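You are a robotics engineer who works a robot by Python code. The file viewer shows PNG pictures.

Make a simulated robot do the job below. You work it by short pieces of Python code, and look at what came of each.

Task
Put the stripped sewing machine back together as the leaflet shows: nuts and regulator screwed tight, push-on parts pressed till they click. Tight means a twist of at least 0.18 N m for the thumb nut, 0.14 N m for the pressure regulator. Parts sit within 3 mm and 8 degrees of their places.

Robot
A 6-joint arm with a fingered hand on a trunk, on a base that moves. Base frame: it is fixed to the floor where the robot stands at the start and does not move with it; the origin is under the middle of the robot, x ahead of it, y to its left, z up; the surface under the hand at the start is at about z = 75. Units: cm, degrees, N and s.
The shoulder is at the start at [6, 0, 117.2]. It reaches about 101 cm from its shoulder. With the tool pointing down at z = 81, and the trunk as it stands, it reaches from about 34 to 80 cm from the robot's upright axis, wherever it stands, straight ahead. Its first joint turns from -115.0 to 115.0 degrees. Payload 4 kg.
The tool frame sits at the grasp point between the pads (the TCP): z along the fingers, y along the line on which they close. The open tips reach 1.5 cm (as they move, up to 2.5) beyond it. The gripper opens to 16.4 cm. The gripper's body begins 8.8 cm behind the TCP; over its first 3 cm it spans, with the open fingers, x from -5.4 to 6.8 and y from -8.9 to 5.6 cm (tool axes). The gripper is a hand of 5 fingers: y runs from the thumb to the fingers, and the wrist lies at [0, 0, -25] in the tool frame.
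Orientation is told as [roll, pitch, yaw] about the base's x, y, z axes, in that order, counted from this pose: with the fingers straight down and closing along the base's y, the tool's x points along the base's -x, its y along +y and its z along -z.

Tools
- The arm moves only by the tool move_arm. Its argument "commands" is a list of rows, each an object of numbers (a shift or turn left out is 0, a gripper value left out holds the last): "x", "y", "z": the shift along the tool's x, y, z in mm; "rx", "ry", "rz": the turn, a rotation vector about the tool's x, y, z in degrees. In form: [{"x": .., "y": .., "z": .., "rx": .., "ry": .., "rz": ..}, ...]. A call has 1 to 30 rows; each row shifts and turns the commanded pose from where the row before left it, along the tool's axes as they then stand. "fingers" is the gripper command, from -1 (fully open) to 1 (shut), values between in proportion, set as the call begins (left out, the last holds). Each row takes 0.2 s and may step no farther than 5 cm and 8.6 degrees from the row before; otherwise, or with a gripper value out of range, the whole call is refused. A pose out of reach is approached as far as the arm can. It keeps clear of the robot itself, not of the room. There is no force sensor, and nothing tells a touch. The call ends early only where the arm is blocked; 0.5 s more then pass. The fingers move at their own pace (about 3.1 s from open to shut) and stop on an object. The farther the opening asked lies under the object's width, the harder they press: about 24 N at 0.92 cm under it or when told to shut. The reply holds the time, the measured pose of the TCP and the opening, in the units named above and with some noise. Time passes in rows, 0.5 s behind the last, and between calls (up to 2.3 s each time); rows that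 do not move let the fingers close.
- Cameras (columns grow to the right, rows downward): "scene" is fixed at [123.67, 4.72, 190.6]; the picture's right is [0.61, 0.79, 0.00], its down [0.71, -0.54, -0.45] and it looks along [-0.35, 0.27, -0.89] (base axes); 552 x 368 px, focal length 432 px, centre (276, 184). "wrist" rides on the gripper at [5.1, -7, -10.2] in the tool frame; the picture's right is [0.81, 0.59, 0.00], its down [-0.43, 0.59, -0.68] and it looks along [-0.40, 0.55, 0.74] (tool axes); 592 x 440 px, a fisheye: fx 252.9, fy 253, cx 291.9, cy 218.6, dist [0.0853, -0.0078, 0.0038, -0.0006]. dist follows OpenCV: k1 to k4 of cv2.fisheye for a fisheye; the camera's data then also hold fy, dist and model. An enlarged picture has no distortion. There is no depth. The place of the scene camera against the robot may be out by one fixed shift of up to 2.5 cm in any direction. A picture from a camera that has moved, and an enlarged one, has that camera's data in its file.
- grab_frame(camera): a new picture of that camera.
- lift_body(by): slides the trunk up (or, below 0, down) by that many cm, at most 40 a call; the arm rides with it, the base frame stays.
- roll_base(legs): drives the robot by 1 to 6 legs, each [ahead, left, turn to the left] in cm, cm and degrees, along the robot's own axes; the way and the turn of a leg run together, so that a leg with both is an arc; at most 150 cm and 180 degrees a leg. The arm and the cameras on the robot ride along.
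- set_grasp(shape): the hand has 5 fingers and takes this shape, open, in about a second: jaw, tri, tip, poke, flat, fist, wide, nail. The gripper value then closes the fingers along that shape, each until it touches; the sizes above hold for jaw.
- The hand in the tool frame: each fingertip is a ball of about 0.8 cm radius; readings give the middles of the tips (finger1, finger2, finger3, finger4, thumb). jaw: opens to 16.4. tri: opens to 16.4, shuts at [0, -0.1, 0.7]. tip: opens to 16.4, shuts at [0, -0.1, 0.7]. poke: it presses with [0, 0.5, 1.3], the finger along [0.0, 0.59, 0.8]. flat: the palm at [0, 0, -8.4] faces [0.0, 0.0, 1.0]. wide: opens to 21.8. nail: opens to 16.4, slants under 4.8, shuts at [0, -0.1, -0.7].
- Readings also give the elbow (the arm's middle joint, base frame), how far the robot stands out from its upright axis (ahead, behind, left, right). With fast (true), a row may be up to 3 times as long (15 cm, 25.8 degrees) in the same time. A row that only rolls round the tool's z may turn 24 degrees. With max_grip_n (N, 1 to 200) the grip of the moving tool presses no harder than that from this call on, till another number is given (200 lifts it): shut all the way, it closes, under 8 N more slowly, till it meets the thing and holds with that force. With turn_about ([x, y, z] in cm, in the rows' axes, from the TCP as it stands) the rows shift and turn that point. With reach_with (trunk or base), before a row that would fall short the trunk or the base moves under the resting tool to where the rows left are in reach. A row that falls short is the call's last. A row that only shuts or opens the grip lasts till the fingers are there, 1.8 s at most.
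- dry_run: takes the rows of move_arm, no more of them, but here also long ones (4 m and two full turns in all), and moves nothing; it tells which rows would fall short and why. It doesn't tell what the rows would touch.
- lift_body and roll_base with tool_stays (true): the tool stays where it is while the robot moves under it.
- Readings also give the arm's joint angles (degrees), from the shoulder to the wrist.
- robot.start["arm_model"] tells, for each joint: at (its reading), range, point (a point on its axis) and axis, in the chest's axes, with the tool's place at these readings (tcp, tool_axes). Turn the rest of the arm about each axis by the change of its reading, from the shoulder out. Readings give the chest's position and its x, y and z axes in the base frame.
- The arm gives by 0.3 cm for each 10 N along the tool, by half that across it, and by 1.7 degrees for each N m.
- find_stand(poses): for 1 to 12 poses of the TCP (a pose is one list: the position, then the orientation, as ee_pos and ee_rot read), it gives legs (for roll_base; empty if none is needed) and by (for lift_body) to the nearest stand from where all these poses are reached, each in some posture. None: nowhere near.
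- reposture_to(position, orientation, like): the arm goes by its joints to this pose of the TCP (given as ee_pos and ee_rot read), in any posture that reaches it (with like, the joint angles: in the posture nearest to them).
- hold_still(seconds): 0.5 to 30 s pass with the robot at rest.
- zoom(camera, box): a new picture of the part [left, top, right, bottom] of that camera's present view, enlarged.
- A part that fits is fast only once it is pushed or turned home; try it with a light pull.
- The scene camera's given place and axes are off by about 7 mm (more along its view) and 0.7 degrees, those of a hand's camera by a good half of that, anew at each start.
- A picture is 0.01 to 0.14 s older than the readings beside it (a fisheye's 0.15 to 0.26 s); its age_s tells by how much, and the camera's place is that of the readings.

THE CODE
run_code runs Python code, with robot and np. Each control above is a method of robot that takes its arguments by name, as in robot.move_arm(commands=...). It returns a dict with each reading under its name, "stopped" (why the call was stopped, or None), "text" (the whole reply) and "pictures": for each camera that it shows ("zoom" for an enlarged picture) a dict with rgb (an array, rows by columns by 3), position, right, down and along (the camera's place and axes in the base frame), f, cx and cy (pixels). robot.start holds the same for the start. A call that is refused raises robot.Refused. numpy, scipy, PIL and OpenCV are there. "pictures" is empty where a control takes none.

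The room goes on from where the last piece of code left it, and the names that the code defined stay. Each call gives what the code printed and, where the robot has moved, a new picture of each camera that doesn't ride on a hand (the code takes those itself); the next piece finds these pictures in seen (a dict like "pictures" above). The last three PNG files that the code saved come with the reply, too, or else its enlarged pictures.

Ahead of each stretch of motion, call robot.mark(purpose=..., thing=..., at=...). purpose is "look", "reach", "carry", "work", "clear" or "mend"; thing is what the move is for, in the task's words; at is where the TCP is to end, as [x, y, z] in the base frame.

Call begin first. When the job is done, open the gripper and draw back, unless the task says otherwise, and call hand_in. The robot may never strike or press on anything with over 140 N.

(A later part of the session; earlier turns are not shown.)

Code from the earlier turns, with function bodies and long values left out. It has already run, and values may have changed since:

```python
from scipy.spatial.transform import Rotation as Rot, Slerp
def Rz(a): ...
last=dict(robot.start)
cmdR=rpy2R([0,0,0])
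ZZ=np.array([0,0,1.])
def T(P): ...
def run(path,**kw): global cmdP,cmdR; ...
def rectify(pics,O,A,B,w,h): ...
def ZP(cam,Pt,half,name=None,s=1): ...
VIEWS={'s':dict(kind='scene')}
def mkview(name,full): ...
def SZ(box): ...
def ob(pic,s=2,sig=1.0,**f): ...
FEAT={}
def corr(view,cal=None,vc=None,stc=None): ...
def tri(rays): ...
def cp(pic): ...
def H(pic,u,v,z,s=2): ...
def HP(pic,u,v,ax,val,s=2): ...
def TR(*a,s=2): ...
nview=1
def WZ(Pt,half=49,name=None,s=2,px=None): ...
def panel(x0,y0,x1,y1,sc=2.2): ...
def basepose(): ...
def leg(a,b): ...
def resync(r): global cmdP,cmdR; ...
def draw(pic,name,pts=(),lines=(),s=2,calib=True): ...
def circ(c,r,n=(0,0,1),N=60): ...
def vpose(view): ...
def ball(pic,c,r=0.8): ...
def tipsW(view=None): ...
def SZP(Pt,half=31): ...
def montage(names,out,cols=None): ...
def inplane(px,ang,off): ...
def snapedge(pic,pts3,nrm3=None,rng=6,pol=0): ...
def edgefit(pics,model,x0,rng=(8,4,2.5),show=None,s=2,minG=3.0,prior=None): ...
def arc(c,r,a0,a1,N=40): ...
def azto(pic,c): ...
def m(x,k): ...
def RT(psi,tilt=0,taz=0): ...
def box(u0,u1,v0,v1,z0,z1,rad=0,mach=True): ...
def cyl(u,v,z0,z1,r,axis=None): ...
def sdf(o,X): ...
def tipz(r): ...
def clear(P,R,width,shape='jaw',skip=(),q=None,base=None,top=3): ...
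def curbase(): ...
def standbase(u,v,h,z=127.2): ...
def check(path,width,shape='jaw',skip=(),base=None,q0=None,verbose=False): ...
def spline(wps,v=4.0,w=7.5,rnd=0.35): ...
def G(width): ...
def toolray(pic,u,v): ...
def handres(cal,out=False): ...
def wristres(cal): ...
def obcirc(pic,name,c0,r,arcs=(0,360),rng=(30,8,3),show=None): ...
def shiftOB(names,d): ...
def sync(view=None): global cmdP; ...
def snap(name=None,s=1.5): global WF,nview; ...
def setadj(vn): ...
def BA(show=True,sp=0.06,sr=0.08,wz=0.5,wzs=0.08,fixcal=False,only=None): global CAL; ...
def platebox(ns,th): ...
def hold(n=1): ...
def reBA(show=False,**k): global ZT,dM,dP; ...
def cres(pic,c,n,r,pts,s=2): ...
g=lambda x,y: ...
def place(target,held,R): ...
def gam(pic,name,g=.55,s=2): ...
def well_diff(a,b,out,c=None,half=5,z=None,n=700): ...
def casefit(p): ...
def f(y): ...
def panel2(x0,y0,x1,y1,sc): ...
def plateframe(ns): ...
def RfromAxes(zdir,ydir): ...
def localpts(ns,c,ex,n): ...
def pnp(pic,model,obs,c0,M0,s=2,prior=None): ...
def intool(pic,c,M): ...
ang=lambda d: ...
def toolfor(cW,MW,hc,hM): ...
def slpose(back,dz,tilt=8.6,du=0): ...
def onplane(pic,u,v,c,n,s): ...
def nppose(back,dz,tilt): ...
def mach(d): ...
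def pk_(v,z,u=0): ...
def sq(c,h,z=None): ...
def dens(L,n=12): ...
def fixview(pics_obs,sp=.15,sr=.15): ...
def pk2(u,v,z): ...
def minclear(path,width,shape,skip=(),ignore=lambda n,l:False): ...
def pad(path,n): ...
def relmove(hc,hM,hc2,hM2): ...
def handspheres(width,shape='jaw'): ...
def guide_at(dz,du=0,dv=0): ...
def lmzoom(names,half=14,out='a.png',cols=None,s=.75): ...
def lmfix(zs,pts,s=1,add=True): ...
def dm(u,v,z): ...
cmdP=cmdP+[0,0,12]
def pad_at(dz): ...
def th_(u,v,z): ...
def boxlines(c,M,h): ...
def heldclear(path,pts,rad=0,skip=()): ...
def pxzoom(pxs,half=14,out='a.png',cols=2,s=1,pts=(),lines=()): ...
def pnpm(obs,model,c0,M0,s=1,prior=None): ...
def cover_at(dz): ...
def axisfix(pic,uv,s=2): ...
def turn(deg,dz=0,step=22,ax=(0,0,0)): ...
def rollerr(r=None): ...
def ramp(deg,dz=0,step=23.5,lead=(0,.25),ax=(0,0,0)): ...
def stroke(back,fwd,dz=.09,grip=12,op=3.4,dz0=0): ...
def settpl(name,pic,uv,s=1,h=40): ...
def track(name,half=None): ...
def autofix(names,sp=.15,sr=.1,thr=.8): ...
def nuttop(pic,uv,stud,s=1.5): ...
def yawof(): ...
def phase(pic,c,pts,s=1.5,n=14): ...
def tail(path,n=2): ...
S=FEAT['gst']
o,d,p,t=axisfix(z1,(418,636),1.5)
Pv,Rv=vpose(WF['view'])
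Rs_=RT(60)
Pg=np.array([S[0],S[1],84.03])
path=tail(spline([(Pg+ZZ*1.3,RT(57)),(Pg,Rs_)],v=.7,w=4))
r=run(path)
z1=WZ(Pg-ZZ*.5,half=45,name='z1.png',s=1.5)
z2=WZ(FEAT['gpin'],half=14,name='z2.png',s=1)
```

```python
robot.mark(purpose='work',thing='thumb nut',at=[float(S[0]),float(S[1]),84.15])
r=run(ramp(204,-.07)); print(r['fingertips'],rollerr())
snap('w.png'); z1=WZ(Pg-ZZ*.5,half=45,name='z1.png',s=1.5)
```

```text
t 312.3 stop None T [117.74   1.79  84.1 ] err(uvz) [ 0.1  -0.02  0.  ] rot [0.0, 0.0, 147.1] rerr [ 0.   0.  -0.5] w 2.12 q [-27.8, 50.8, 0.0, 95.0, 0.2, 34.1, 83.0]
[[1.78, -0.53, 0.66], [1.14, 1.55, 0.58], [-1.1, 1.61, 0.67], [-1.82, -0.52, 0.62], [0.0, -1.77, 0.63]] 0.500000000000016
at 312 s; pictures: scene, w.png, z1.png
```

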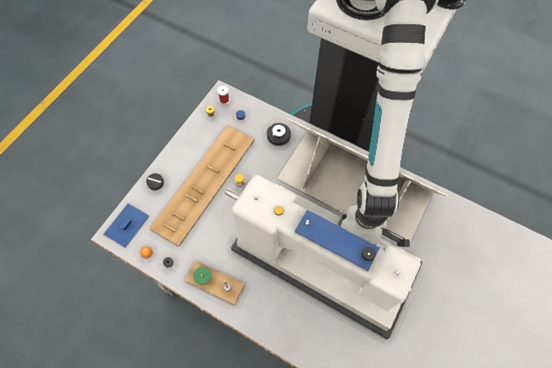

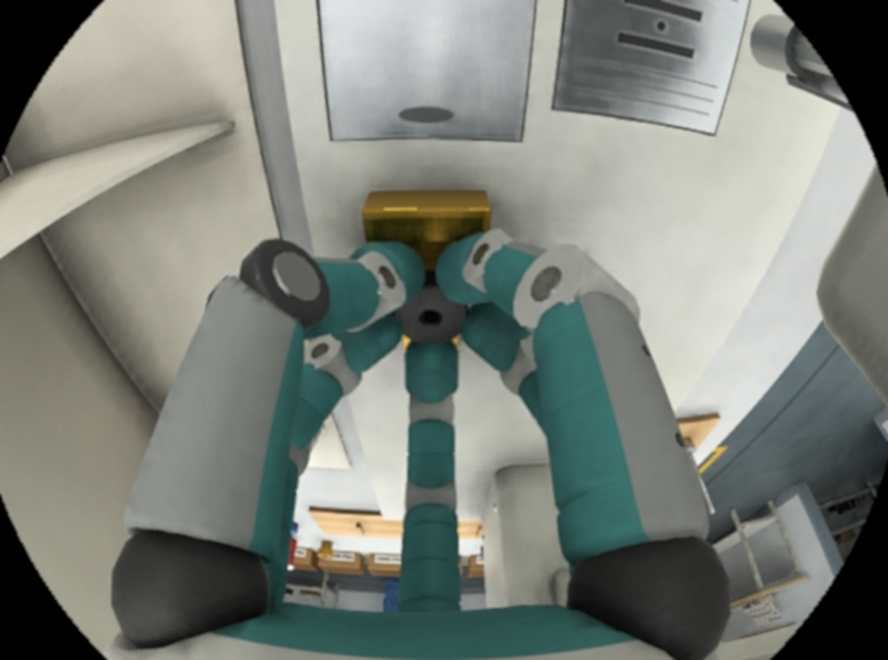

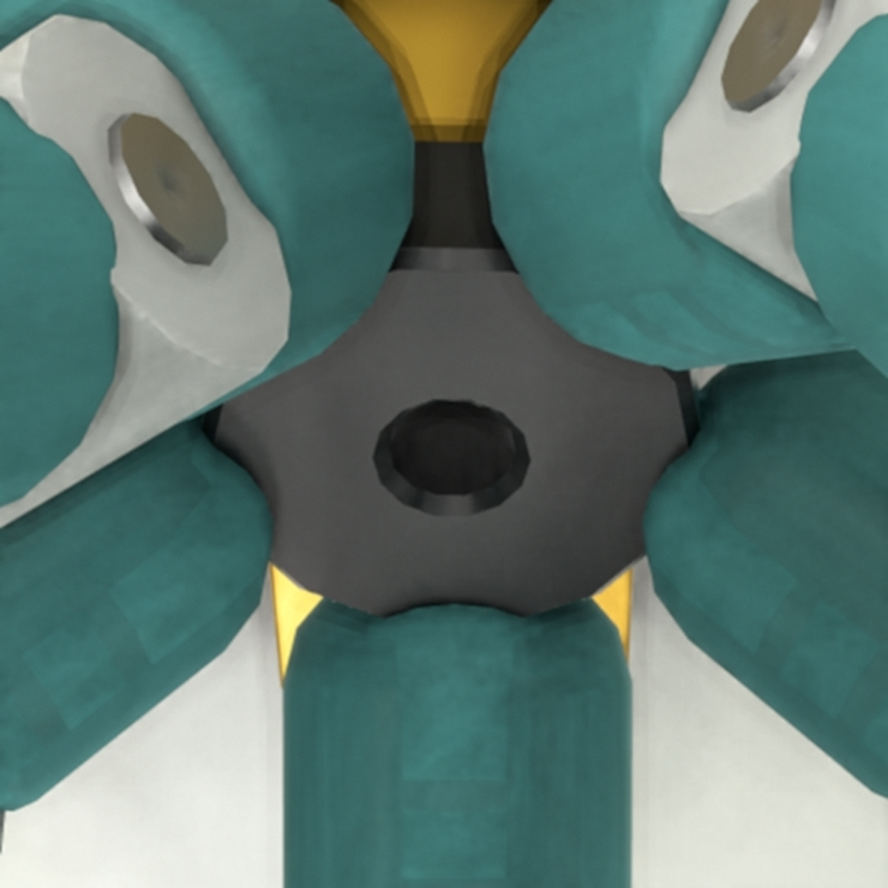

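```python
def back2(deg,z,up=.55,op=3.2):
    P_,R_=cmdP.copy(),cmdR.copy(); n=int(np.ceil(deg/23.5-.75)); sp=np.r_[.005,.25,np.ones(n),.5,.005]; t=np.cumsum(sp)/sp.sum(); out=[]
    for i,ti in enumerate(t):
        zz=z+up*(.7 if i==0 else 0 if i==len(t)-1 else .6 if i==len(t)-2 else 1); out.append((np.array([P_[0],P_[1],zz]),R_@Rz(-deg*ti)))
    return run(out,fingers=G(op))
r=back2(204,84.08)
snap('w.png'); z1=WZ(Pg-ZZ*.5,half=45,name='z1.png',s=1.5)
z2=WZ(FEAT['gpin'],half=14,name='z2.png',s=1); draw(z2,'z2.png',pts=['gpin'],s=1); print(r['fingertips'])
```

```text
Traceback (most recent call last):
  File "code219", line 6, in <module>
    r=back2(204,84.08)
  File "code219", line 5, in back2
    return run(out,fingers=G(op))
  File "code6", line 12, in run
    r=robot.move_arm(commands=rows,**kw); cmdP,cmdR=ch[-1][0].copy(),ch[-1][1].copy(); status(r)
Refused: row 11 steps farther than a row can; nothing moved
at 312 s; pictures: scene
```

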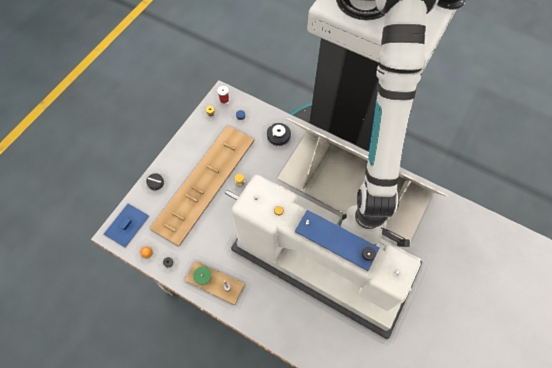

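```python
def back2(deg,z,up=.55,op=3.2):
    P_,R_=cmdP.copy(),cmdR.copy(); n=int(np.ceil((deg-16.2)/23.5)); a=np.cumsum(np.r_[.1,8,np.full(n,(deg-16.2)/n),8,.1]); out=[]
    for i,ai in enumerate(a):
        zz=z+up*(.7 if i==0 else 0 if i==len(a)-1 else .6 if i==len(a)-2 else 1); out.append((np.array([P_[0],P_[1],zz]),R_@Rz(-ai)))
    return run(out,fingers=G(op))
r=back2(204,84.08)
snap('w.png'); z1=WZ(Pg-ZZ*.5,half=45,name='z1.png',s=1.5)
z2=WZ(FEAT['gpin'],half=14,name='z2.png',s=1); draw(z2,'z2.png',pts=['gpin'],s=1); print(r['fingertips'])
```

```text
t 315.0 stop None T [117.57   1.81  84.18] err(uvz) [-0.07 -0.    0.1 ] rot [0.0, 0.3, -8.3] rerr [0.04 0.3  0.1 ] w 3.31 q [-27.9, 50.9, 0.0, 94.7, -0.3, 34.4, -121.2]
[[2.24, -0.72, 0.67], [1.37, 1.84, 0.66], [-1.26, 1.91, 0.63], [-2.37, -0.86, 0.66], [-0.01, -2.39, 0.55]]
at 315 s; pictures: scene, w.png, z1.png, z2.png
```

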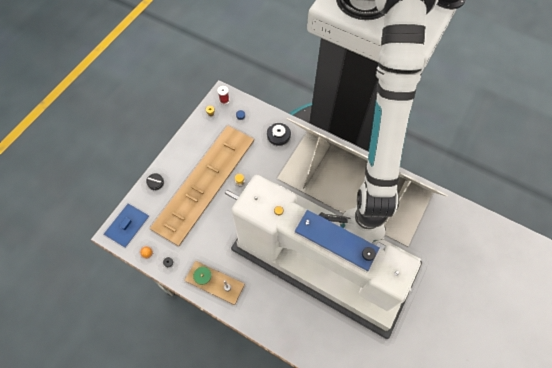

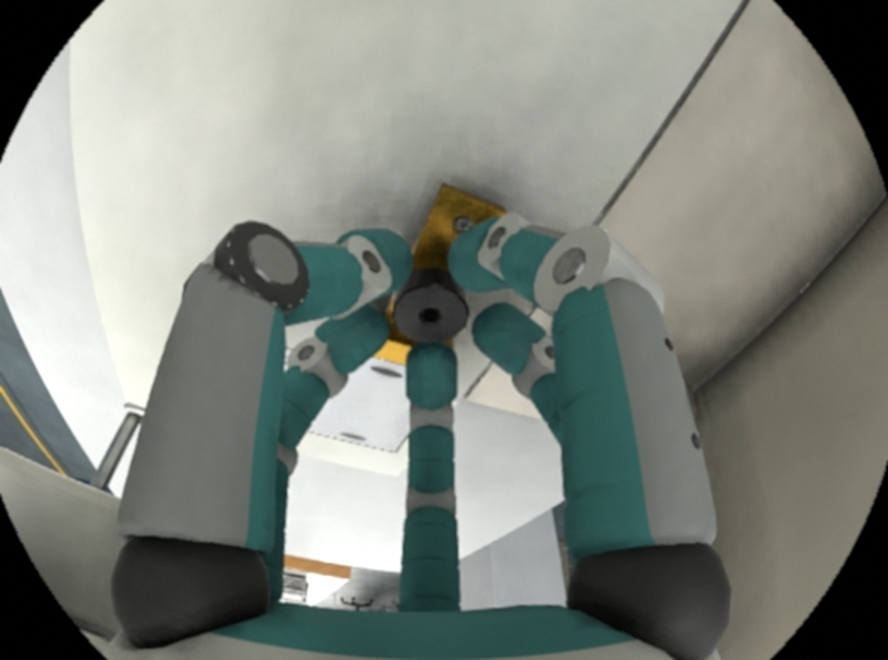

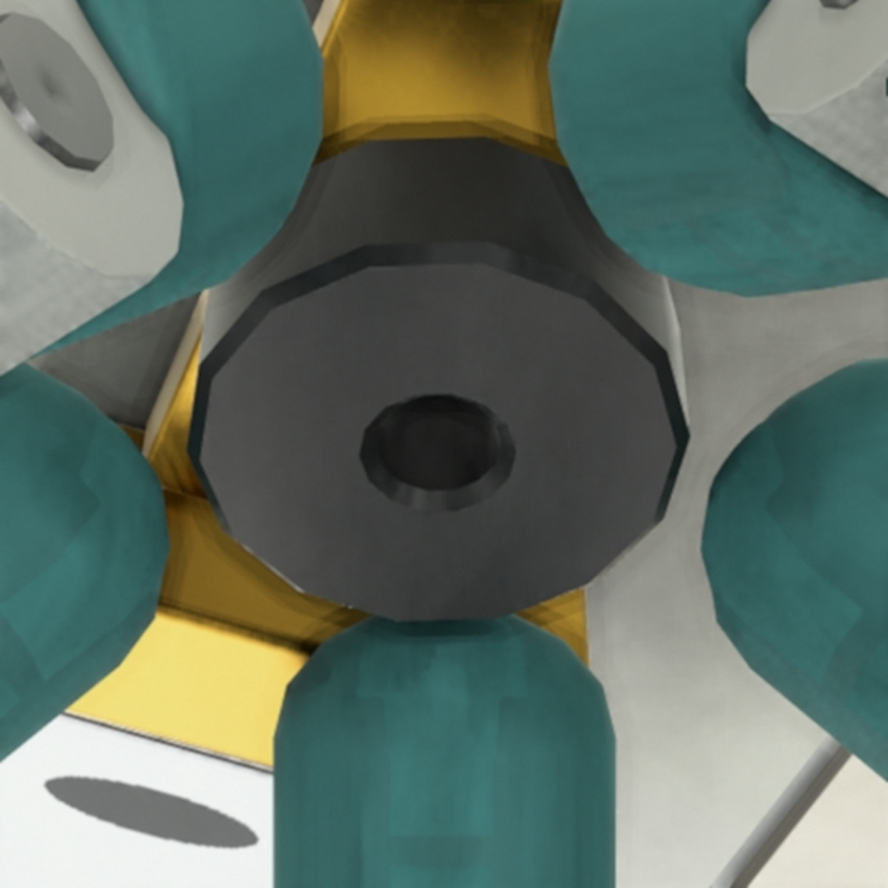

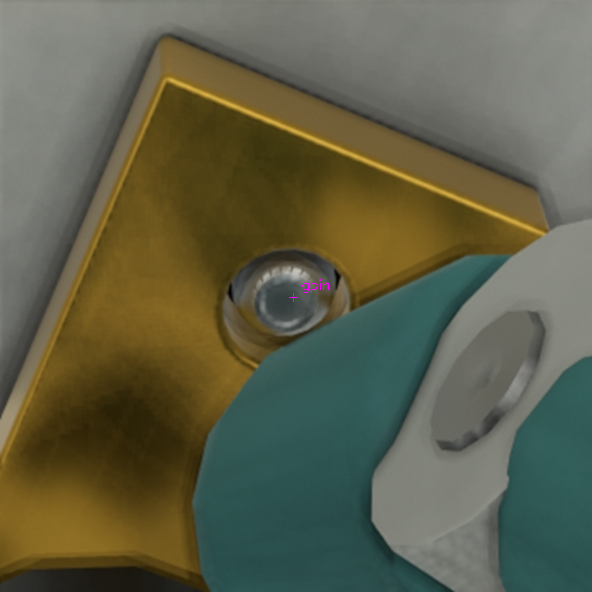

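```python
fixview([(z2,{'gpin':(286*2,298*2)})]); print('nut top rel stud',nuttop(z1,(438,452),S), T(vpose(WF['view'])[0]))
def fwd2(deg,dz=.0,grip=12):
    r=run(ramp(deg,dz,lead=(0.002,.002,.3)),fingers=1,max_grip_n=grip); print('roll err',round(rollerr(),2),last['fingertips']); return r
r=fwd2(204,.03)
snap(); z3=WZ(Pg-ZZ*.5,half=45,name='z3.png',s=1)
r=back2(204,84.05)
snap(); z1=WZ(Pg-ZZ*.5,half=45,name='z1.png',s=1.5)
z2=WZ(FEAT['gpin'],half=14,name='z2.png',s=1); draw(z2,'z2.png',pts=['gpin'],s=1)
```

```text
fix [-0.02  0.04  0.  ] [0.01 0.01 0.  ] res mm [0.01]
nut top rel stud [-0.    0.01  0.74] [117.58   1.78  84.13]
t 318.5 stop None T [117.7    1.85  84.  ] err(uvz) [ 0.06  0.04 -0.05] rot [0.0, 0.1, 147.3] rerr [-0.05 -0.08 -0.3 ] w 2.47 q [-27.7, 50.9, 0.0, 95.1, 0.3, 33.8, 82.6]
roll err 0.3 [[1.76, -0.55, 0.59], [1.13, 1.48, 0.57], [-1.08, 1.53, 0.6], [-1.84, -0.58, 0.6], [-0.03, -1.88, 0.66]]
t 321.3 stop None T [117.68   1.81  84.18] err(uvz) [ 0.04 -0.    0.13] rot [0.0, 0.0, -8.5] rerr [ 0.   0.  -0.1] w 3.08 q [-27.7, 50.8, 0.0, 94.9, 0.1, 34.1, -121.5]
at 321 s; pictures: scene, z3.png, z1.png, z2.png
```

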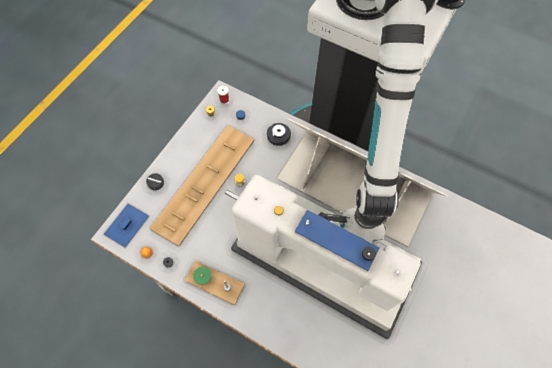

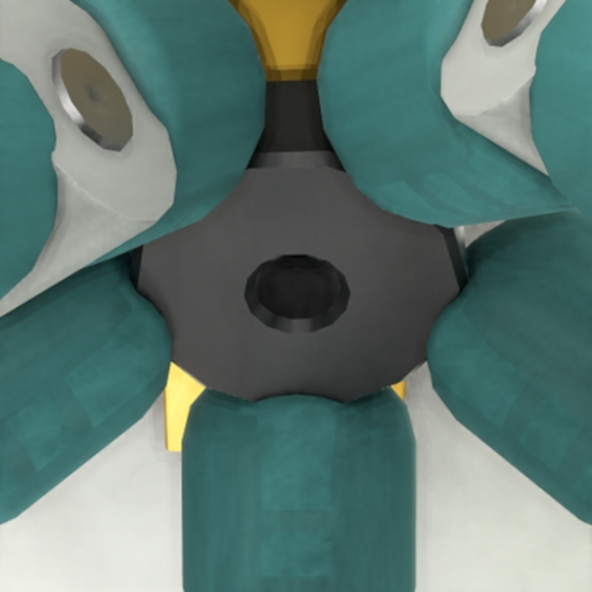

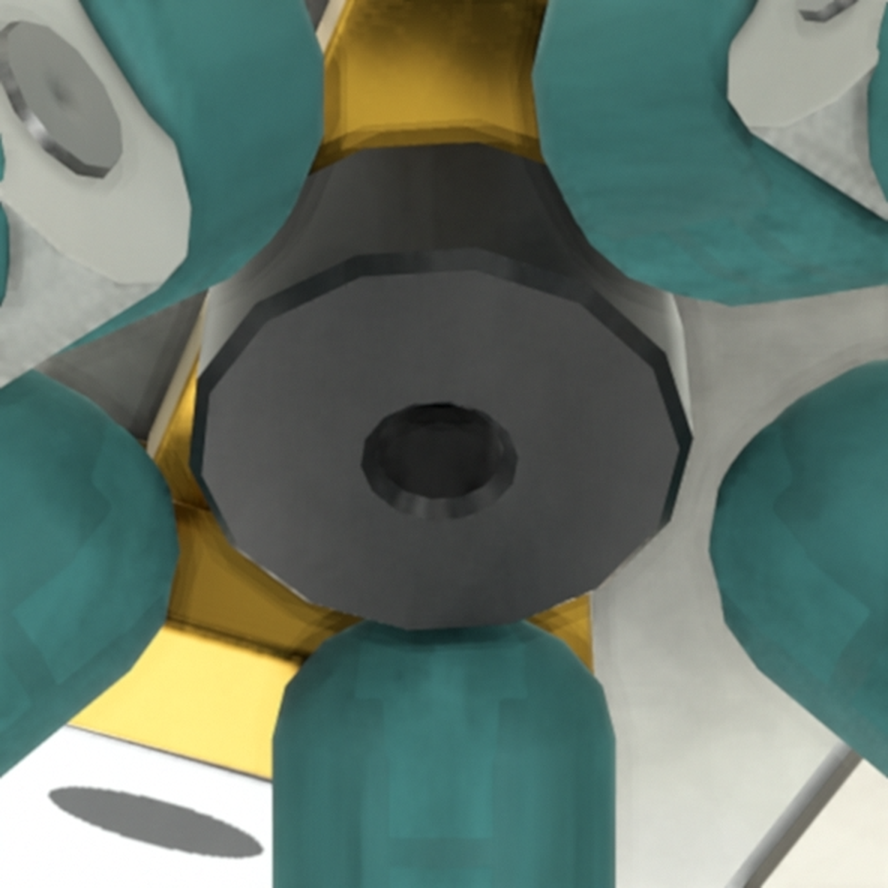

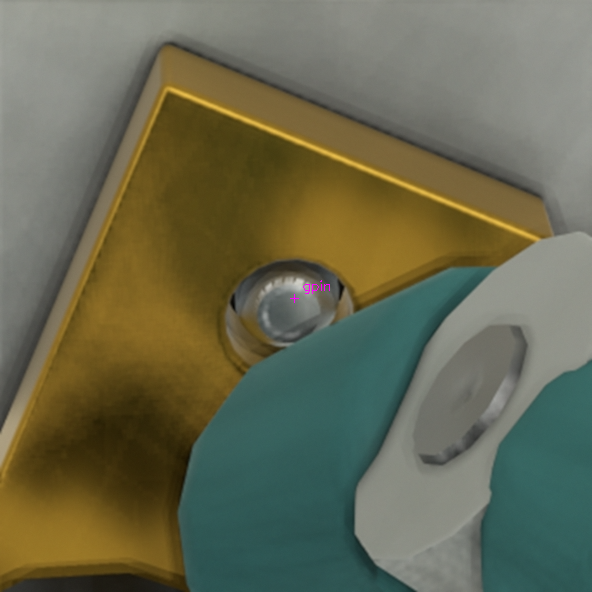

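```python
fixview([(z2,{'gpin':(290*2,311*2)})]); print('nut top rel stud',nuttop(z1,(440,461),S), T(vpose(WF['view'])[0]))
for i in range(3):
    r=fwd2(204,.03)
    if rollerr()<-.2: break
    r=back2(204,84.03)
snap(); z1=WZ(Pg-ZZ*.5,half=45,name='z1.png',s=1.5)
z2=WZ(FEAT['gpin'],half=14,name='z2.png',s=1); draw(z2,'z2.png',pts=['gpin'],s=1)
```

```text
fix [-0.06 -0.   -0.03] [-0.01  0.01  0.  ] res mm [0.02]
nut top rel stud [ 0.   -0.    0.71] [117.57   1.78  84.1 ]
t 324.9 stop None T [117.6    1.79  84.05] err(uvz) [-0.04 -0.02  0.03] rot [-0.1, -0.2, 147.3] rerr [ 0.19  0.11 -0.3 ] w 2.28 q [-27.7, 50.9, 0.0, 94.9, 0.4, 34.1, 82.5]
roll err 0.3 [[1.72, -0.59, 0.61], [1.22, 1.54, 0.6], [-1.13, 1.49, 0.64], [-1.83, -0.64, 0.57], [0.06, -1.79, 0.63]]
t 327.7 stop None T [117.61   1.82  84.23] err(uvz) [-0.03  0.01  0.2 ] rot [0.1, 0.2, -8.4] rerr [ 0.13  0.18 -0.  ] w 3.14 q [-27.7, 50.8, 0.0, 94.9, 0.1, 34.3, -121.6]
t 331.3 stop None T [117.72   1.85  84.08] err(uvz) [0.08 0.04 0.08] rot [-0.1, 0.0, 147.3] rerr [ 0.08 -0.05 -0.3 ] w 2.29 q [-27.8, 50.9, 0.0, 94.9, 0.3, 34.1, 82.6]
roll err 0.3 [[1.66, -0.6, 0.58], [1.07, 1.51, 0.55], [-1.1, 1.45, 0.57], [-1.77, -0.59, 0.61], [-0.02, -1.83, 0.61]]
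t 334.1 stop None T [117.64   1.87  84.25] err(uvz) [-0.    0.06  0.22] rot [0.1, 0.0, -8.1] rerr [ 0.1  -0.01  0.3 ] w 3.3 q [-27.8, 50.7, 0.0, 95.0, 0.2, 34.3, -121.9]
t 337.9 stop None T [117.64   1.8   84.32] err(uvz) [ 0.   -0.01  0.32] rot [0.0, -0.1, 147.2] rerr [ 0.05  0.08 -0.4 ] w 2.44 q [-27.7, 50.7, 0.0, 94.9, 0.1, 34.3, 82.8]
roll err 0.4 [[1.75, -0.61, 0.67], [1.17, 1.43, 0.56], [-1.02, 1.28, 0.52], [-1.68, -0.61, 0.53], [-0.02, -1.92, 0.52]]
t 340.7 stop None T [117.51   1.82  84.13] err(uvz) [-0.13  0.01  0.1 ] rot [0.1, 0.2, -8.3] rerr [0.13 0.18 0.1 ] w 3.2 q [-27.7, 50.9, 0.0, 94.7, 0.0, 34.6, -121.6]
at 341 s; pictures: scene, z1.png, z2.png
```

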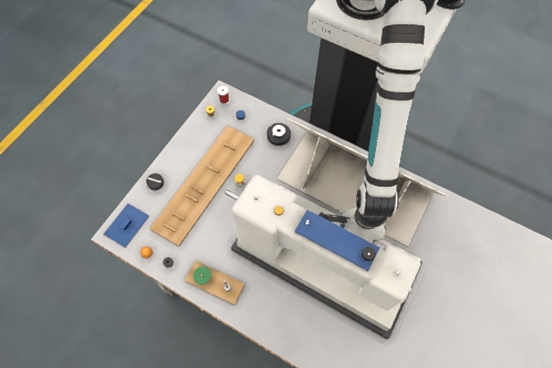

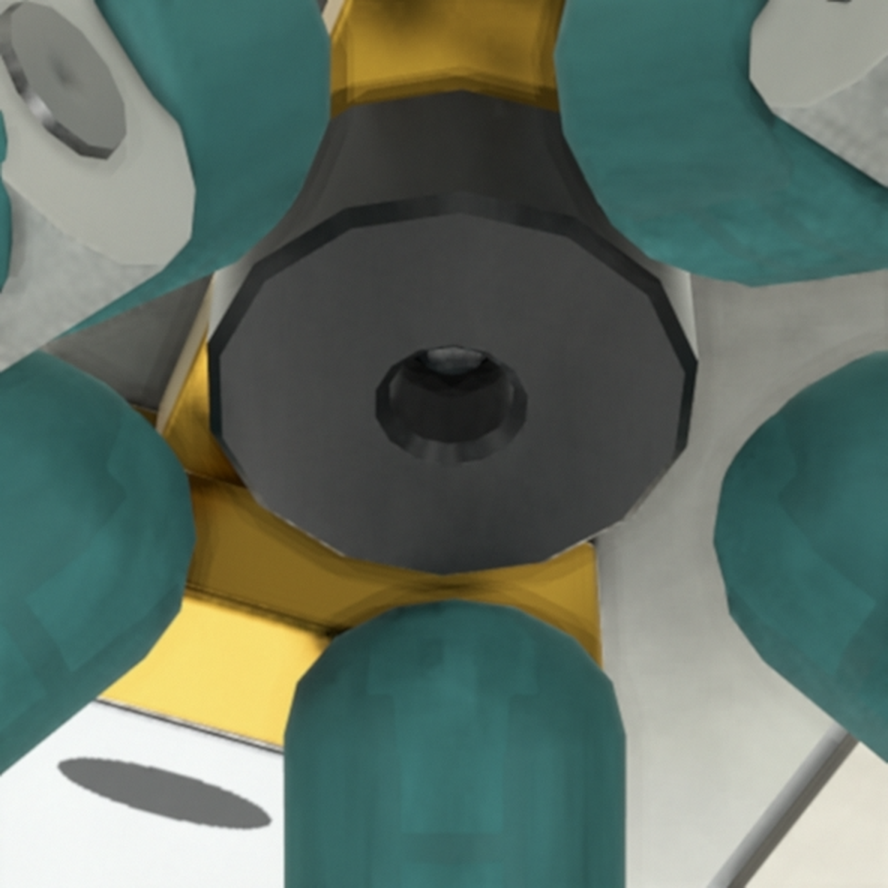

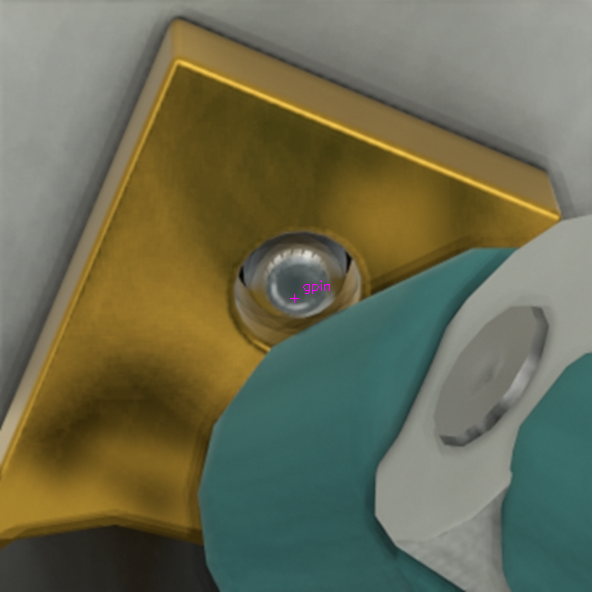

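```python
fixview([(z2,{'gpin':(297*2,283*2)})]); print('nut top rel stud',nuttop(z1,(451,403),S), T(vpose(WF['view'])[0]))
for z,wd in [(83.9,2.2),(83.8,2.2),(83.7,2.2)]:
    print(z,[(ps,minclear([(np.array([S[0],S[1],z]),RT(ps))],wd,'jaw',skip=('gstud',))) for ps in (18,9,0,-9,-18)])
```

```text
fix [0.07 0.02 0.03] [ 0.01 -0.01 -0.  ] res mm [0.02]
nut top rel stud [-0.01  0.02  0.46] [117.62   1.82  84.14]
83.9 [(18, (-0.1, 'guide2', 'f3')), (9, (-0.0, 'guide2', 'f3')), (0, (0.0, 'guide2', 'f2')), (-9, (-0.0, 'guide2', 'f2')), (-18, (-0.1, 'guide2', 'f2'))]
83.8 [(18, (-0.2, 'guide2', 'f3')), (9, (-0.1, 'guide2', 'f3')), (0, (-0.0, 'guide2', 'f2')), (-9, (-0.1, 'guide2', 'f2')), (-18, (-0.2, 'guide2', 'f2'))]
83.7 [(18, (-0.3, 'guide2', 'f3')), (9, (-0.2, 'guide2', 'f3')), (0, (-0.1, 'guide2', 'f2')), (-9, (-0.2, 'guide2', 'f2')), (-18, (-0.3, 'guide2', 'f2'))]
at 341 s; pictures: none, as the robot has not moved
```

```python
P0=np.array([cmdP[0],cmdP[1],83.92]); R_=cmdR.copy()
pre=[(P0,R_@Rz(.05)),(P0,R_@Rz(.1))]
n=8; a=np.cumsum(np.r_[7,np.full(n,(204-7-11)/n),11])
r=run(pre+[(P0,R_@Rz(x)) for x in a],fingers=1,max_grip_n=12); print('roll err',rollerr(),r['fingertips'])
snap(); z3=WZ(Pg-ZZ*.5,half=45,name='z3.png',s=1.5)
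```

```text
t 343.6 stop None T [117.72   1.82  84.05] err(uvz) [0.08 0.01 0.13] rot [-0.2, -0.1, 147.5] rerr [ 0.22 -0.02 -0.1 ] w 2.29 q [-27.7, 50.9, 0.0, 94.8, 0.4, 34.2, 82.3]
roll err 0.10017440600122313 [[1.7, -0.62, 0.63], [1.13, 1.51, 0.57], [-1.05, 1.53, 0.56], [-1.71, -0.66, 0.56], [-0.07, -1.83, 0.65]]
at 344 s; pictures: scene, z3.png
```

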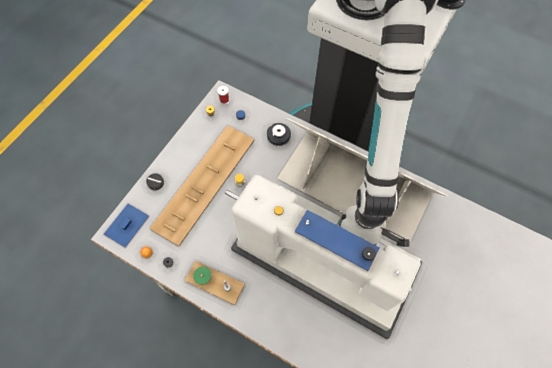

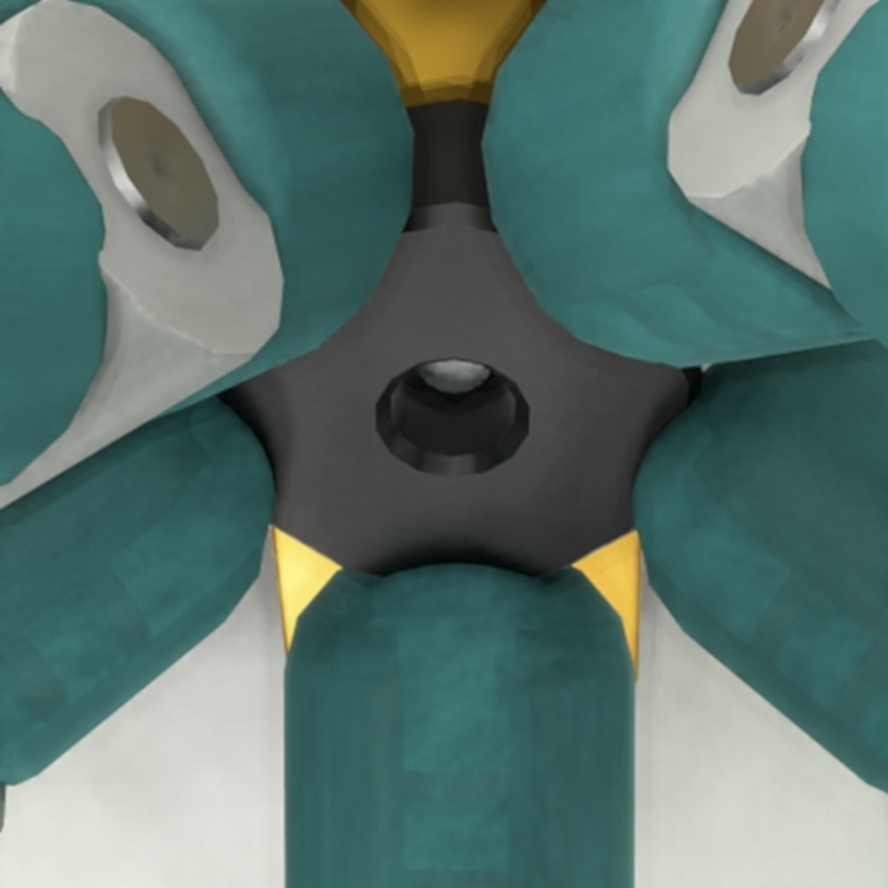

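```python
def fwd3(deg,z,grip=12):
    P0=np.array([cmdP[0],cmdP[1],z]); R_=cmdR.copy(); n=int(np.ceil((deg-18)/23.5)); a=np.cumsum(np.r_[.05,.05,7,np.full(n,(deg-18.1)/n),11])
    r=run([(P0,R_@Rz(x)) for x in a],fingers=1,max_grip_n=grip); print('roll err',round(rollerr(),2),r['fingertips']); return r
r=back2(204,83.98,up=.6)
snap(); z1=WZ(Pg-ZZ*.5,half=45,name='z1.png',s=1)
r=fwd3(204,83.88)
snap(); z3=WZ(Pg-ZZ*.5,half=45,name='z3.png',s=1.5)
```

```text
t 346.4 stop None T [117.54   1.79  84.15] err(uvz) [-0.1  -0.02  0.17] rot [0.0, 0.2, -8.2] rerr [0.03 0.2  0.2 ] w 3.35 q [-27.8, 50.8, 0.0, 94.8, 0.0, 34.4, -121.5]
t 349.1 stop None T [117.63   1.82  84.36] err(uvz) [-0.01  0.01  0.48] rot [-0.1, -0.2, 147.4] rerr [ 0.19  0.11 -0.2 ] w 2.32 q [-27.8, 50.7, 0.0, 94.7, 0.2, 34.7, 82.6]
roll err 0.2 [[1.48, -0.7, 0.51], [1.07, 1.24, 0.51], [-0.9, 1.15, 0.41], [-1.51, -0.45, 0.48], [0.01, -1.43, 0.22]]
at 349 s; pictures: scene, z1.png, z3.png
```

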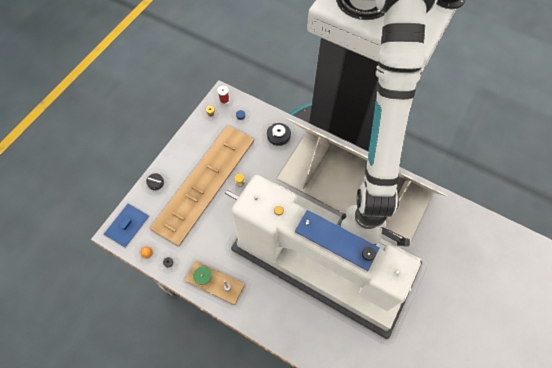

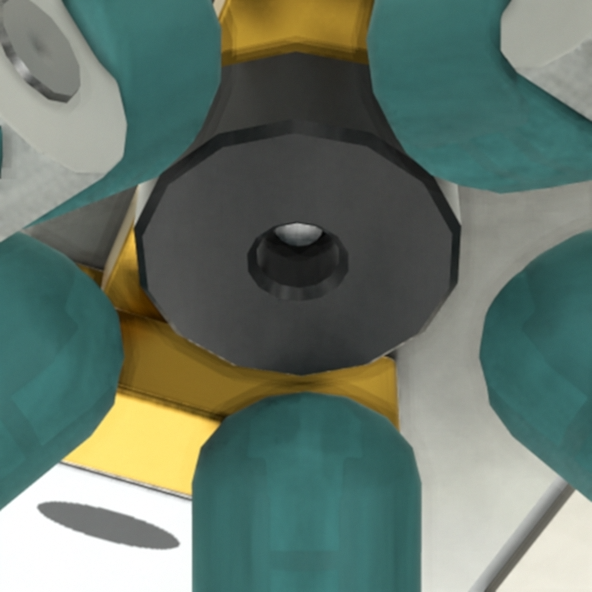

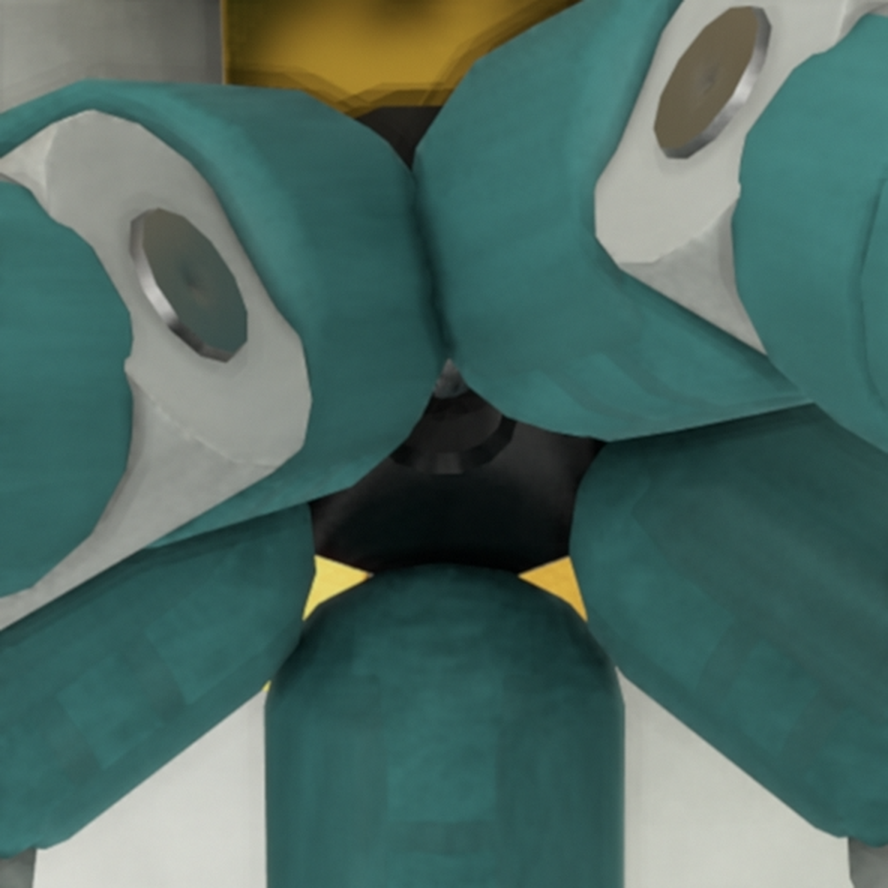

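```python
P_,R_=cmdP.copy(),cmdR.copy(); xy=lambda z: np.array([P_[0],P_[1],z])
path=[(xy(84.45),R_@Rz(-.1)),(xy(84.65),R_@Rz(-8)),(xy(84.65),R_@Rz(-29)),(xy(84.65),R_@Rz(-50)),(xy(84.65),R_@Rz(-69)),(xy(84.5),R_@Rz(-76)),(xy(84.0),R_@Rz(-76)),(xy(83.68),R_@Rz(-76)),(xy(83.62),R_@Rz(-76)),(xy(83.62),R_@Rz(-76))]
r=run(path,fingers=G(2.85)); print(r['fingertips'])
snap('w.png'); zA=WZ(Pg-ZZ*.75,half=45,name='z1.png',s=1.5); print(yawof())
```

```text
t 351.2 stop None T [117.61   1.69  83.69] err(uvz) [-0.03 -0.12  0.07] rot [-0.1, -0.1, -136.2] rerr [0.   0.14 0.2 ] w 2.86 q [-27.7, 51.3, 0.0, 94.8, 0.1, 33.9, 6.2]
[[2.14, -0.76, 0.61], [1.18, 1.8, 0.75], [-1.31, 1.75, 0.72], [-2.1, -0.75, 0.68], [0.02, -2.21, 0.7]]
[ 0.01 -0.09 -0.24]
at 351 s; pictures: scene, w.png, z1.png
```

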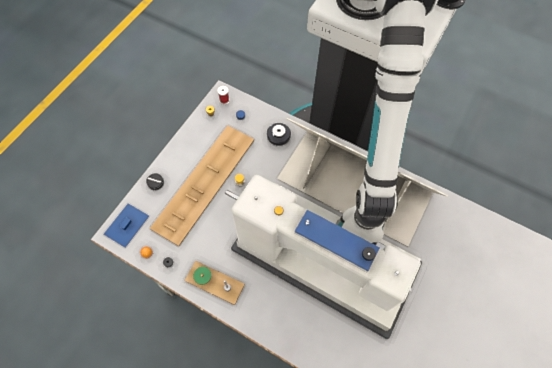

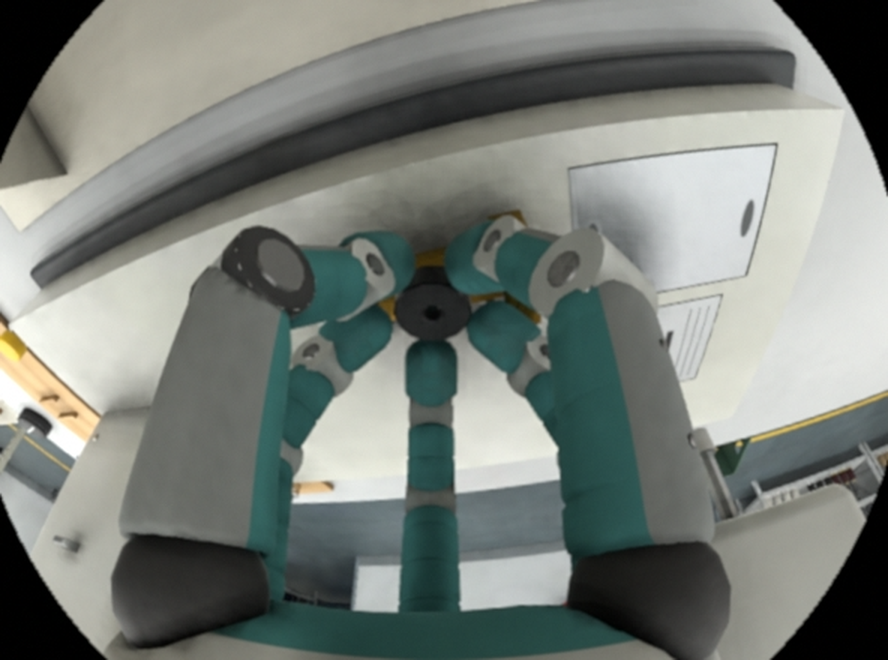

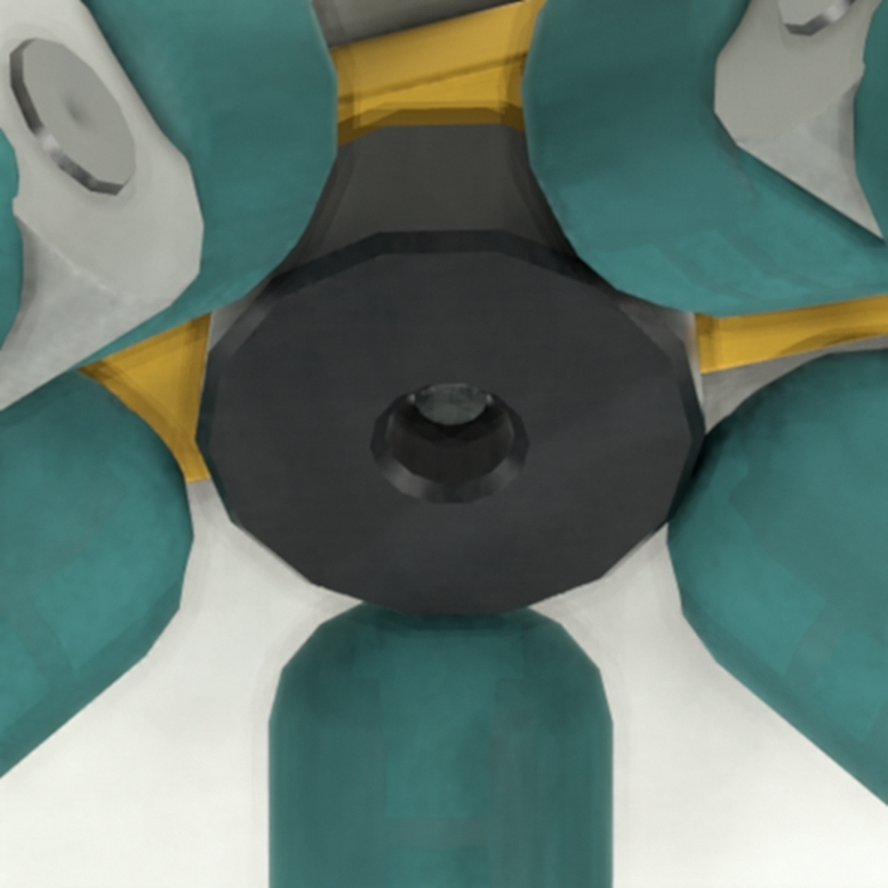

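```python
print('nut top',nuttop(zA,(449,443),S))
R_=cmdR.copy(); P_=cmdP.copy()
r=run([(P_,R_@Rz(x)) for x in (.02,.04,.06,5,14,23,29,30,30.01)],fingers=1,max_grip_n=200); print(rollerr(),r['fingertips'])
snap('w.png'); zB=WZ(Pg-ZZ*.75,half=45,name='z1.png',s=1.5); print(yawof())
```

```text
nut top [ 0.02 -0.    0.41]
t 353.5 stop None T [117.62   1.81  83.73] err(uvz) [-0.03 -0.    0.11] rot [-0.4, 0.1, -166.2] rerr [ 0.41 -0.    0.21] w 2.26 q [-27.6, 51.4, 0.0, 94.7, 0.7, 34.0, 35.6]
-0.21034815961342226 [[1.73, -0.8, 0.55], [1.07, 1.5, 0.63], [-1.04, 1.48, 0.62], [-1.59, -0.52, 0.6], [0.01, -1.83, 0.64]]
[ 0.31  0.07 -0.21]
at 354 s; pictures: scene, w.png, z1.png
```

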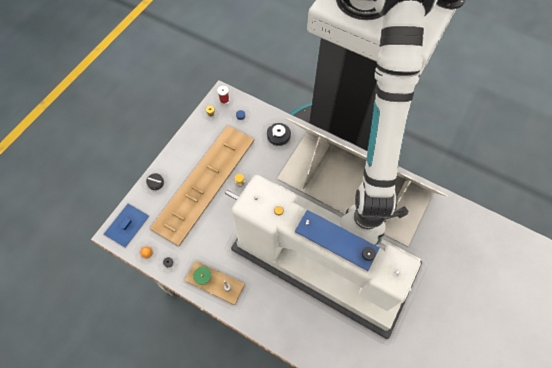

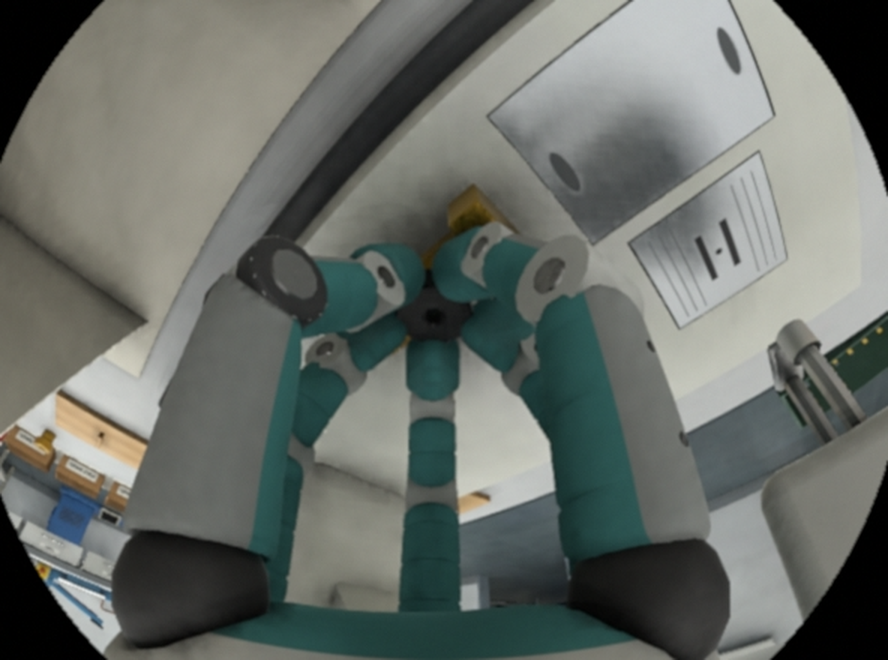

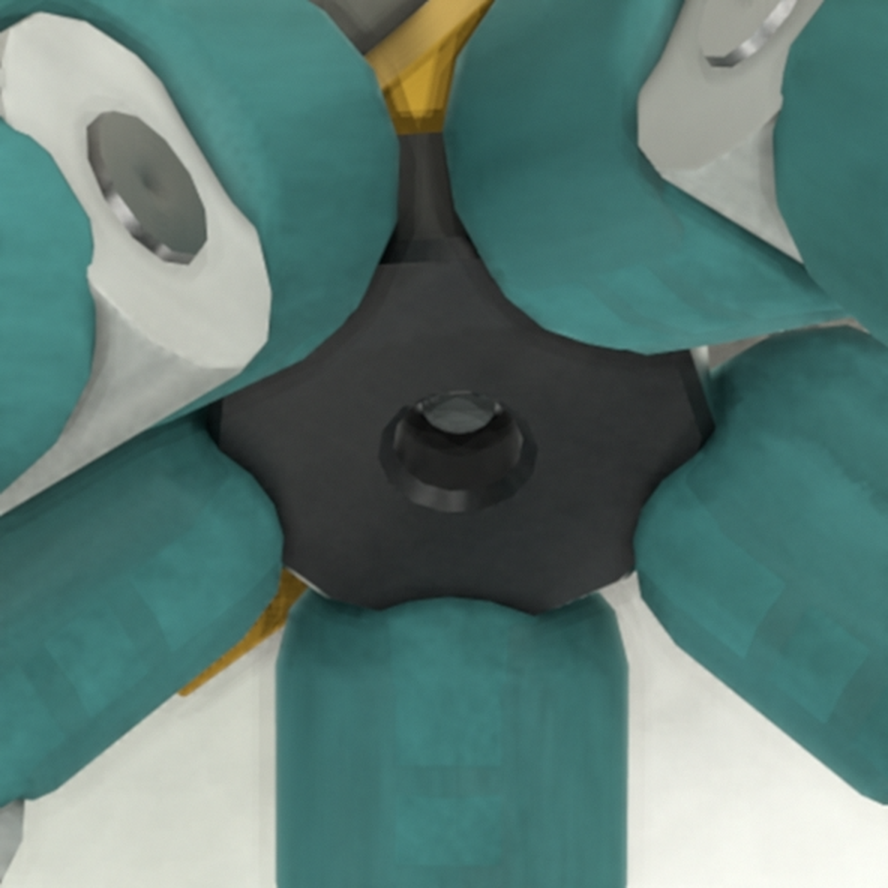

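```python
nom=np.array([-18,54,126,-162,-90])
for i in range(78,nview+1):
    v=VIEWS.get('w%d'%i)
    if not v: continue
    t=v['tips']; az=(np.degrees(np.arctan2(t[:,1],t[:,0]))-nom+180)%360-180
    print(i,T(v['cmd'][0]),np.round(az,1),np.round(np.hypot(t[:,0],t[:,1]),2),'yaw cam %.2f read %.2f'%(np.degrees(Rot.from_matrix(v['cmd'][1].T@v['R']).as_rotvec())[2],np.degrees(Rot.from_matrix(v['cmd'][1].T@v['read'][1]).as_rotvec())[2]))
```

```text
78 [121.17  -8.44 107.39] [ 0.1  0.4 -1.7  0.9 -0.3] [1.76 1.77 1.83 1.91 1.88] yaw cam 0.04 read 0.20
79 [121.17  -8.44 106.99] [-1.1  0.4 -1.7  0.9 -0.3] [1.86 1.77 1.83 1.91 1.88] yaw cam 0.11 read 0.20
80 [121.25  -8.45 106.89] [-1.1 -3.2 -3.4  0.9 -0.3] [1.86 1.81 1.84 1.91 1.91] yaw cam -0.27 read -0.20
81 [121.17  -8.47 106.84] [-1.1 -3.2 -1.6  0.9 -0.3] [1.86 1.81 1.81 1.91 1.91] yaw cam -0.06 read -0.10
82 [121.17  -8.47 106.84] [-1.1 -3.2 -1.6  0.9 -0.3] [1.86 1.81 1.81 1.91 1.91] yaw cam -0.07 read -0.10
83 [121.17  -8.47 106.84] [-2.   2.4  3.9 -1.1  0. ] [1.93 1.79 1.75 1.92 2.12] yaw cam 0.16 read 0.10
84 [121.17  -8.47 106.69] [-1.2 -2.6  0.1  3.4  0.9] [1.92 1.78 1.7  1.92 1.91] yaw cam 0.31 read 0.20
85 [121.17  -8.47 106.69] [-1.2 -2.6  2.5  3.4 -0.6] [1.92 1.78 1.8  1.92 1.98] yaw cam 0.11 read 0.10
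86 [121.17  -8.47 106.64] [-1.4  1.3 -3.  -1.2  0.3] [1.9  1.93 1.91 1.9  1.94] yaw cam -0.05 read 0.10
87 [121.17  -8.47 106.6 ] [-1.4 -1.1 -3.   1.7  0.3] [1.9  1.79 1.91 1.9  1.94] yaw cam 0.24 read 0.10
88 [121.17  -8.47 106.75] [ 1.9 -1.9  2.3 -0.5 -2. ] [1.8  1.82 1.87 1.9  1.97] yaw cam 0.47 read 0.50
89 [121.17  -8.47 106.73] [27.9 13.5 -6.  -7.9  0.5] [1.87 1.65 1.5  1.83 2.22] yaw cam -0.46 read -0.50
90 [121.17  -8.47 106.73] [31.4 19.9 18.6 -1.2  0.5] [1.85 1.55 1.57 1.77 2.22] yaw cam -0.03 read -0.00
91 [121.17  -8.47 106.73] [ 0.7  0.2  0.1 -0.3 -1.4] [2.76 2.87 2.96 2.89 2.97] yaw cam 0.06 read 0.10
92 [121.17  -8.47 106.67] [-30.3 -34.4 -32.  -35.6  -0.7] [1.71 1.52 1.73 2.01 1.76] yaw cam -0.56 read -0.50
93 [121.17  -8.47 106.67] [ 1.2  1.1  0.5 -1.6 -0.6] [2.95 2.9  2.91 2.91 2.99] yaw cam 0.03 read -0.00
94 [ 81.01 -17.18  79.73] [-2.  -0.5  0.5 -0.7 -0.6] [2.84 2.84 2.91 2.86 2.99] yaw cam 0.07 read 0.00
95 [ 81.01 -17.15  76.98] [-1.1 -3.1  1.5  1.3  0. ] [1.86 2.01 1.95 1.94 1.75] yaw cam 0.03 read 0.00
96 [117.64   1.81  86.21] [ 1.2 -0.3 -1.7 -2.1  0. ] [1.83 1.92 1.95 1.89 1.77] yaw cam 0.06 read -0.00
97 [117.64   1.81  84.03] [ 1.2 -0.3 -1.7 -2.1  0. ] [1.83 1.92 1.95 1.89 1.77] yaw cam 0.38 read 0.40
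98 [117.64   1.81  84.1 ] [ 1.4 -0.3 -1.7 -2.1  0. ] [1.86 1.92 1.95 1.89 1.77] yaw cam 0.55 read 0.50
99 [117.64   1.81  84.08] [ 0.2 -0.7 -2.6  1.9 -0.2] [2.35 2.29 2.29 2.52 2.39] yaw cam -0.07 read -0.10
100 [117.64   1.81  84.05] [ 0.6 -1.4 -0.8 -0.5 -0.9] [1.84 1.86 1.87 1.93 1.88] yaw cam 0.30 read 0.30
101 [117.64   1.81  84.05] [-1.  -0.2  0.6 -1.3  1.7] [2.34 2.32 2.22 2.33 2.37] yaw cam 0.02 read 0.10
102 [117.64   1.81  84.03] [ 2.7 -0.8 -0.2 -1.9 -1. ] [2.46 2.34 2.38 2.31 2.41] yaw cam -0.07 read -0.10
103 [117.64   1.81  83.92] [-2.  -0.8 -1.5  3.1 -2.2] [1.81 1.89 1.86 1.83 1.83] yaw cam 0.15 read 0.10
104 [117.64   1.81  83.98] [ 0.3  0.1 -0.4 -0.5  0. ] [2.5  2.32 2.25 2.39 2.4 ] yaw cam -0.11 read -0.20
105 [117.64   1.81  83.88] [-7.3 -4.8  2.  -1.4  0.4] [1.64 1.64 1.46 1.58 1.43] yaw cam 0.26 read 0.20
106 [117.64   1.81  83.62] [-1.6  2.8  0.8  1.7  0.5] [2.27 2.15 2.19 2.23 2.21] yaw cam -0.27 read -0.20
107 [117.64   1.81  83.62] [-6.8  0.5 -0.9  0.1  0.3] [1.91 1.84 1.81 1.67 1.83] yaw cam -0.21 read -0.21
at 354 s; pictures: none, as the robot has not moved
```

```python
R_=cmdR.copy(); P_=cmdP.copy()
def defl():
    t=np.array(last['fingertips']); az=(np.degrees(np.arctan2(t[:,1],t[:,0]))-nom+180)%360-180; print('defl',np.round(az,1),'r',np.round(np.hypot(t[:,0],t[:,1]),2),'z',t[:,2],'roll',round(rollerr(),2)); return az
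r=run([(xy(83.72),R_@Rz(6)),(xy(83.72),R_@Rz(20)),(xy(83.72),R_@Rz(34)),(xy(83.72),R_@Rz(44)),(xy(83.72),R_@Rz(48)),(xy(83.72),R_@Rz(48.01))]); defl()
snap('w.png'); zB=WZ(Pg-ZZ*.75,half=45,name='z1.png',s=1.5); print(yawof())
```

```text
t 354.8 stop None T [117.56   1.93  83.65] err(uvz) [-0.09  0.12 -0.07] rot [-0.1, -0.2, 146.0] rerr [0.2  0.11 0.42] w 2.25 q [-27.7, 51.3, 0.0, 94.8, 0.4, 34.0, 83.8]
defl [ 0.1  0.5 -2.1  0.1 -2.6] r [1.92 1.93 1.72 1.67 1.77] z [0.67 0.59 0.55 0.6  0.55] roll -0.42
[ 0.1  -0.32 -0.37]
at 355 s; pictures: scene, w.png, z1.png
```

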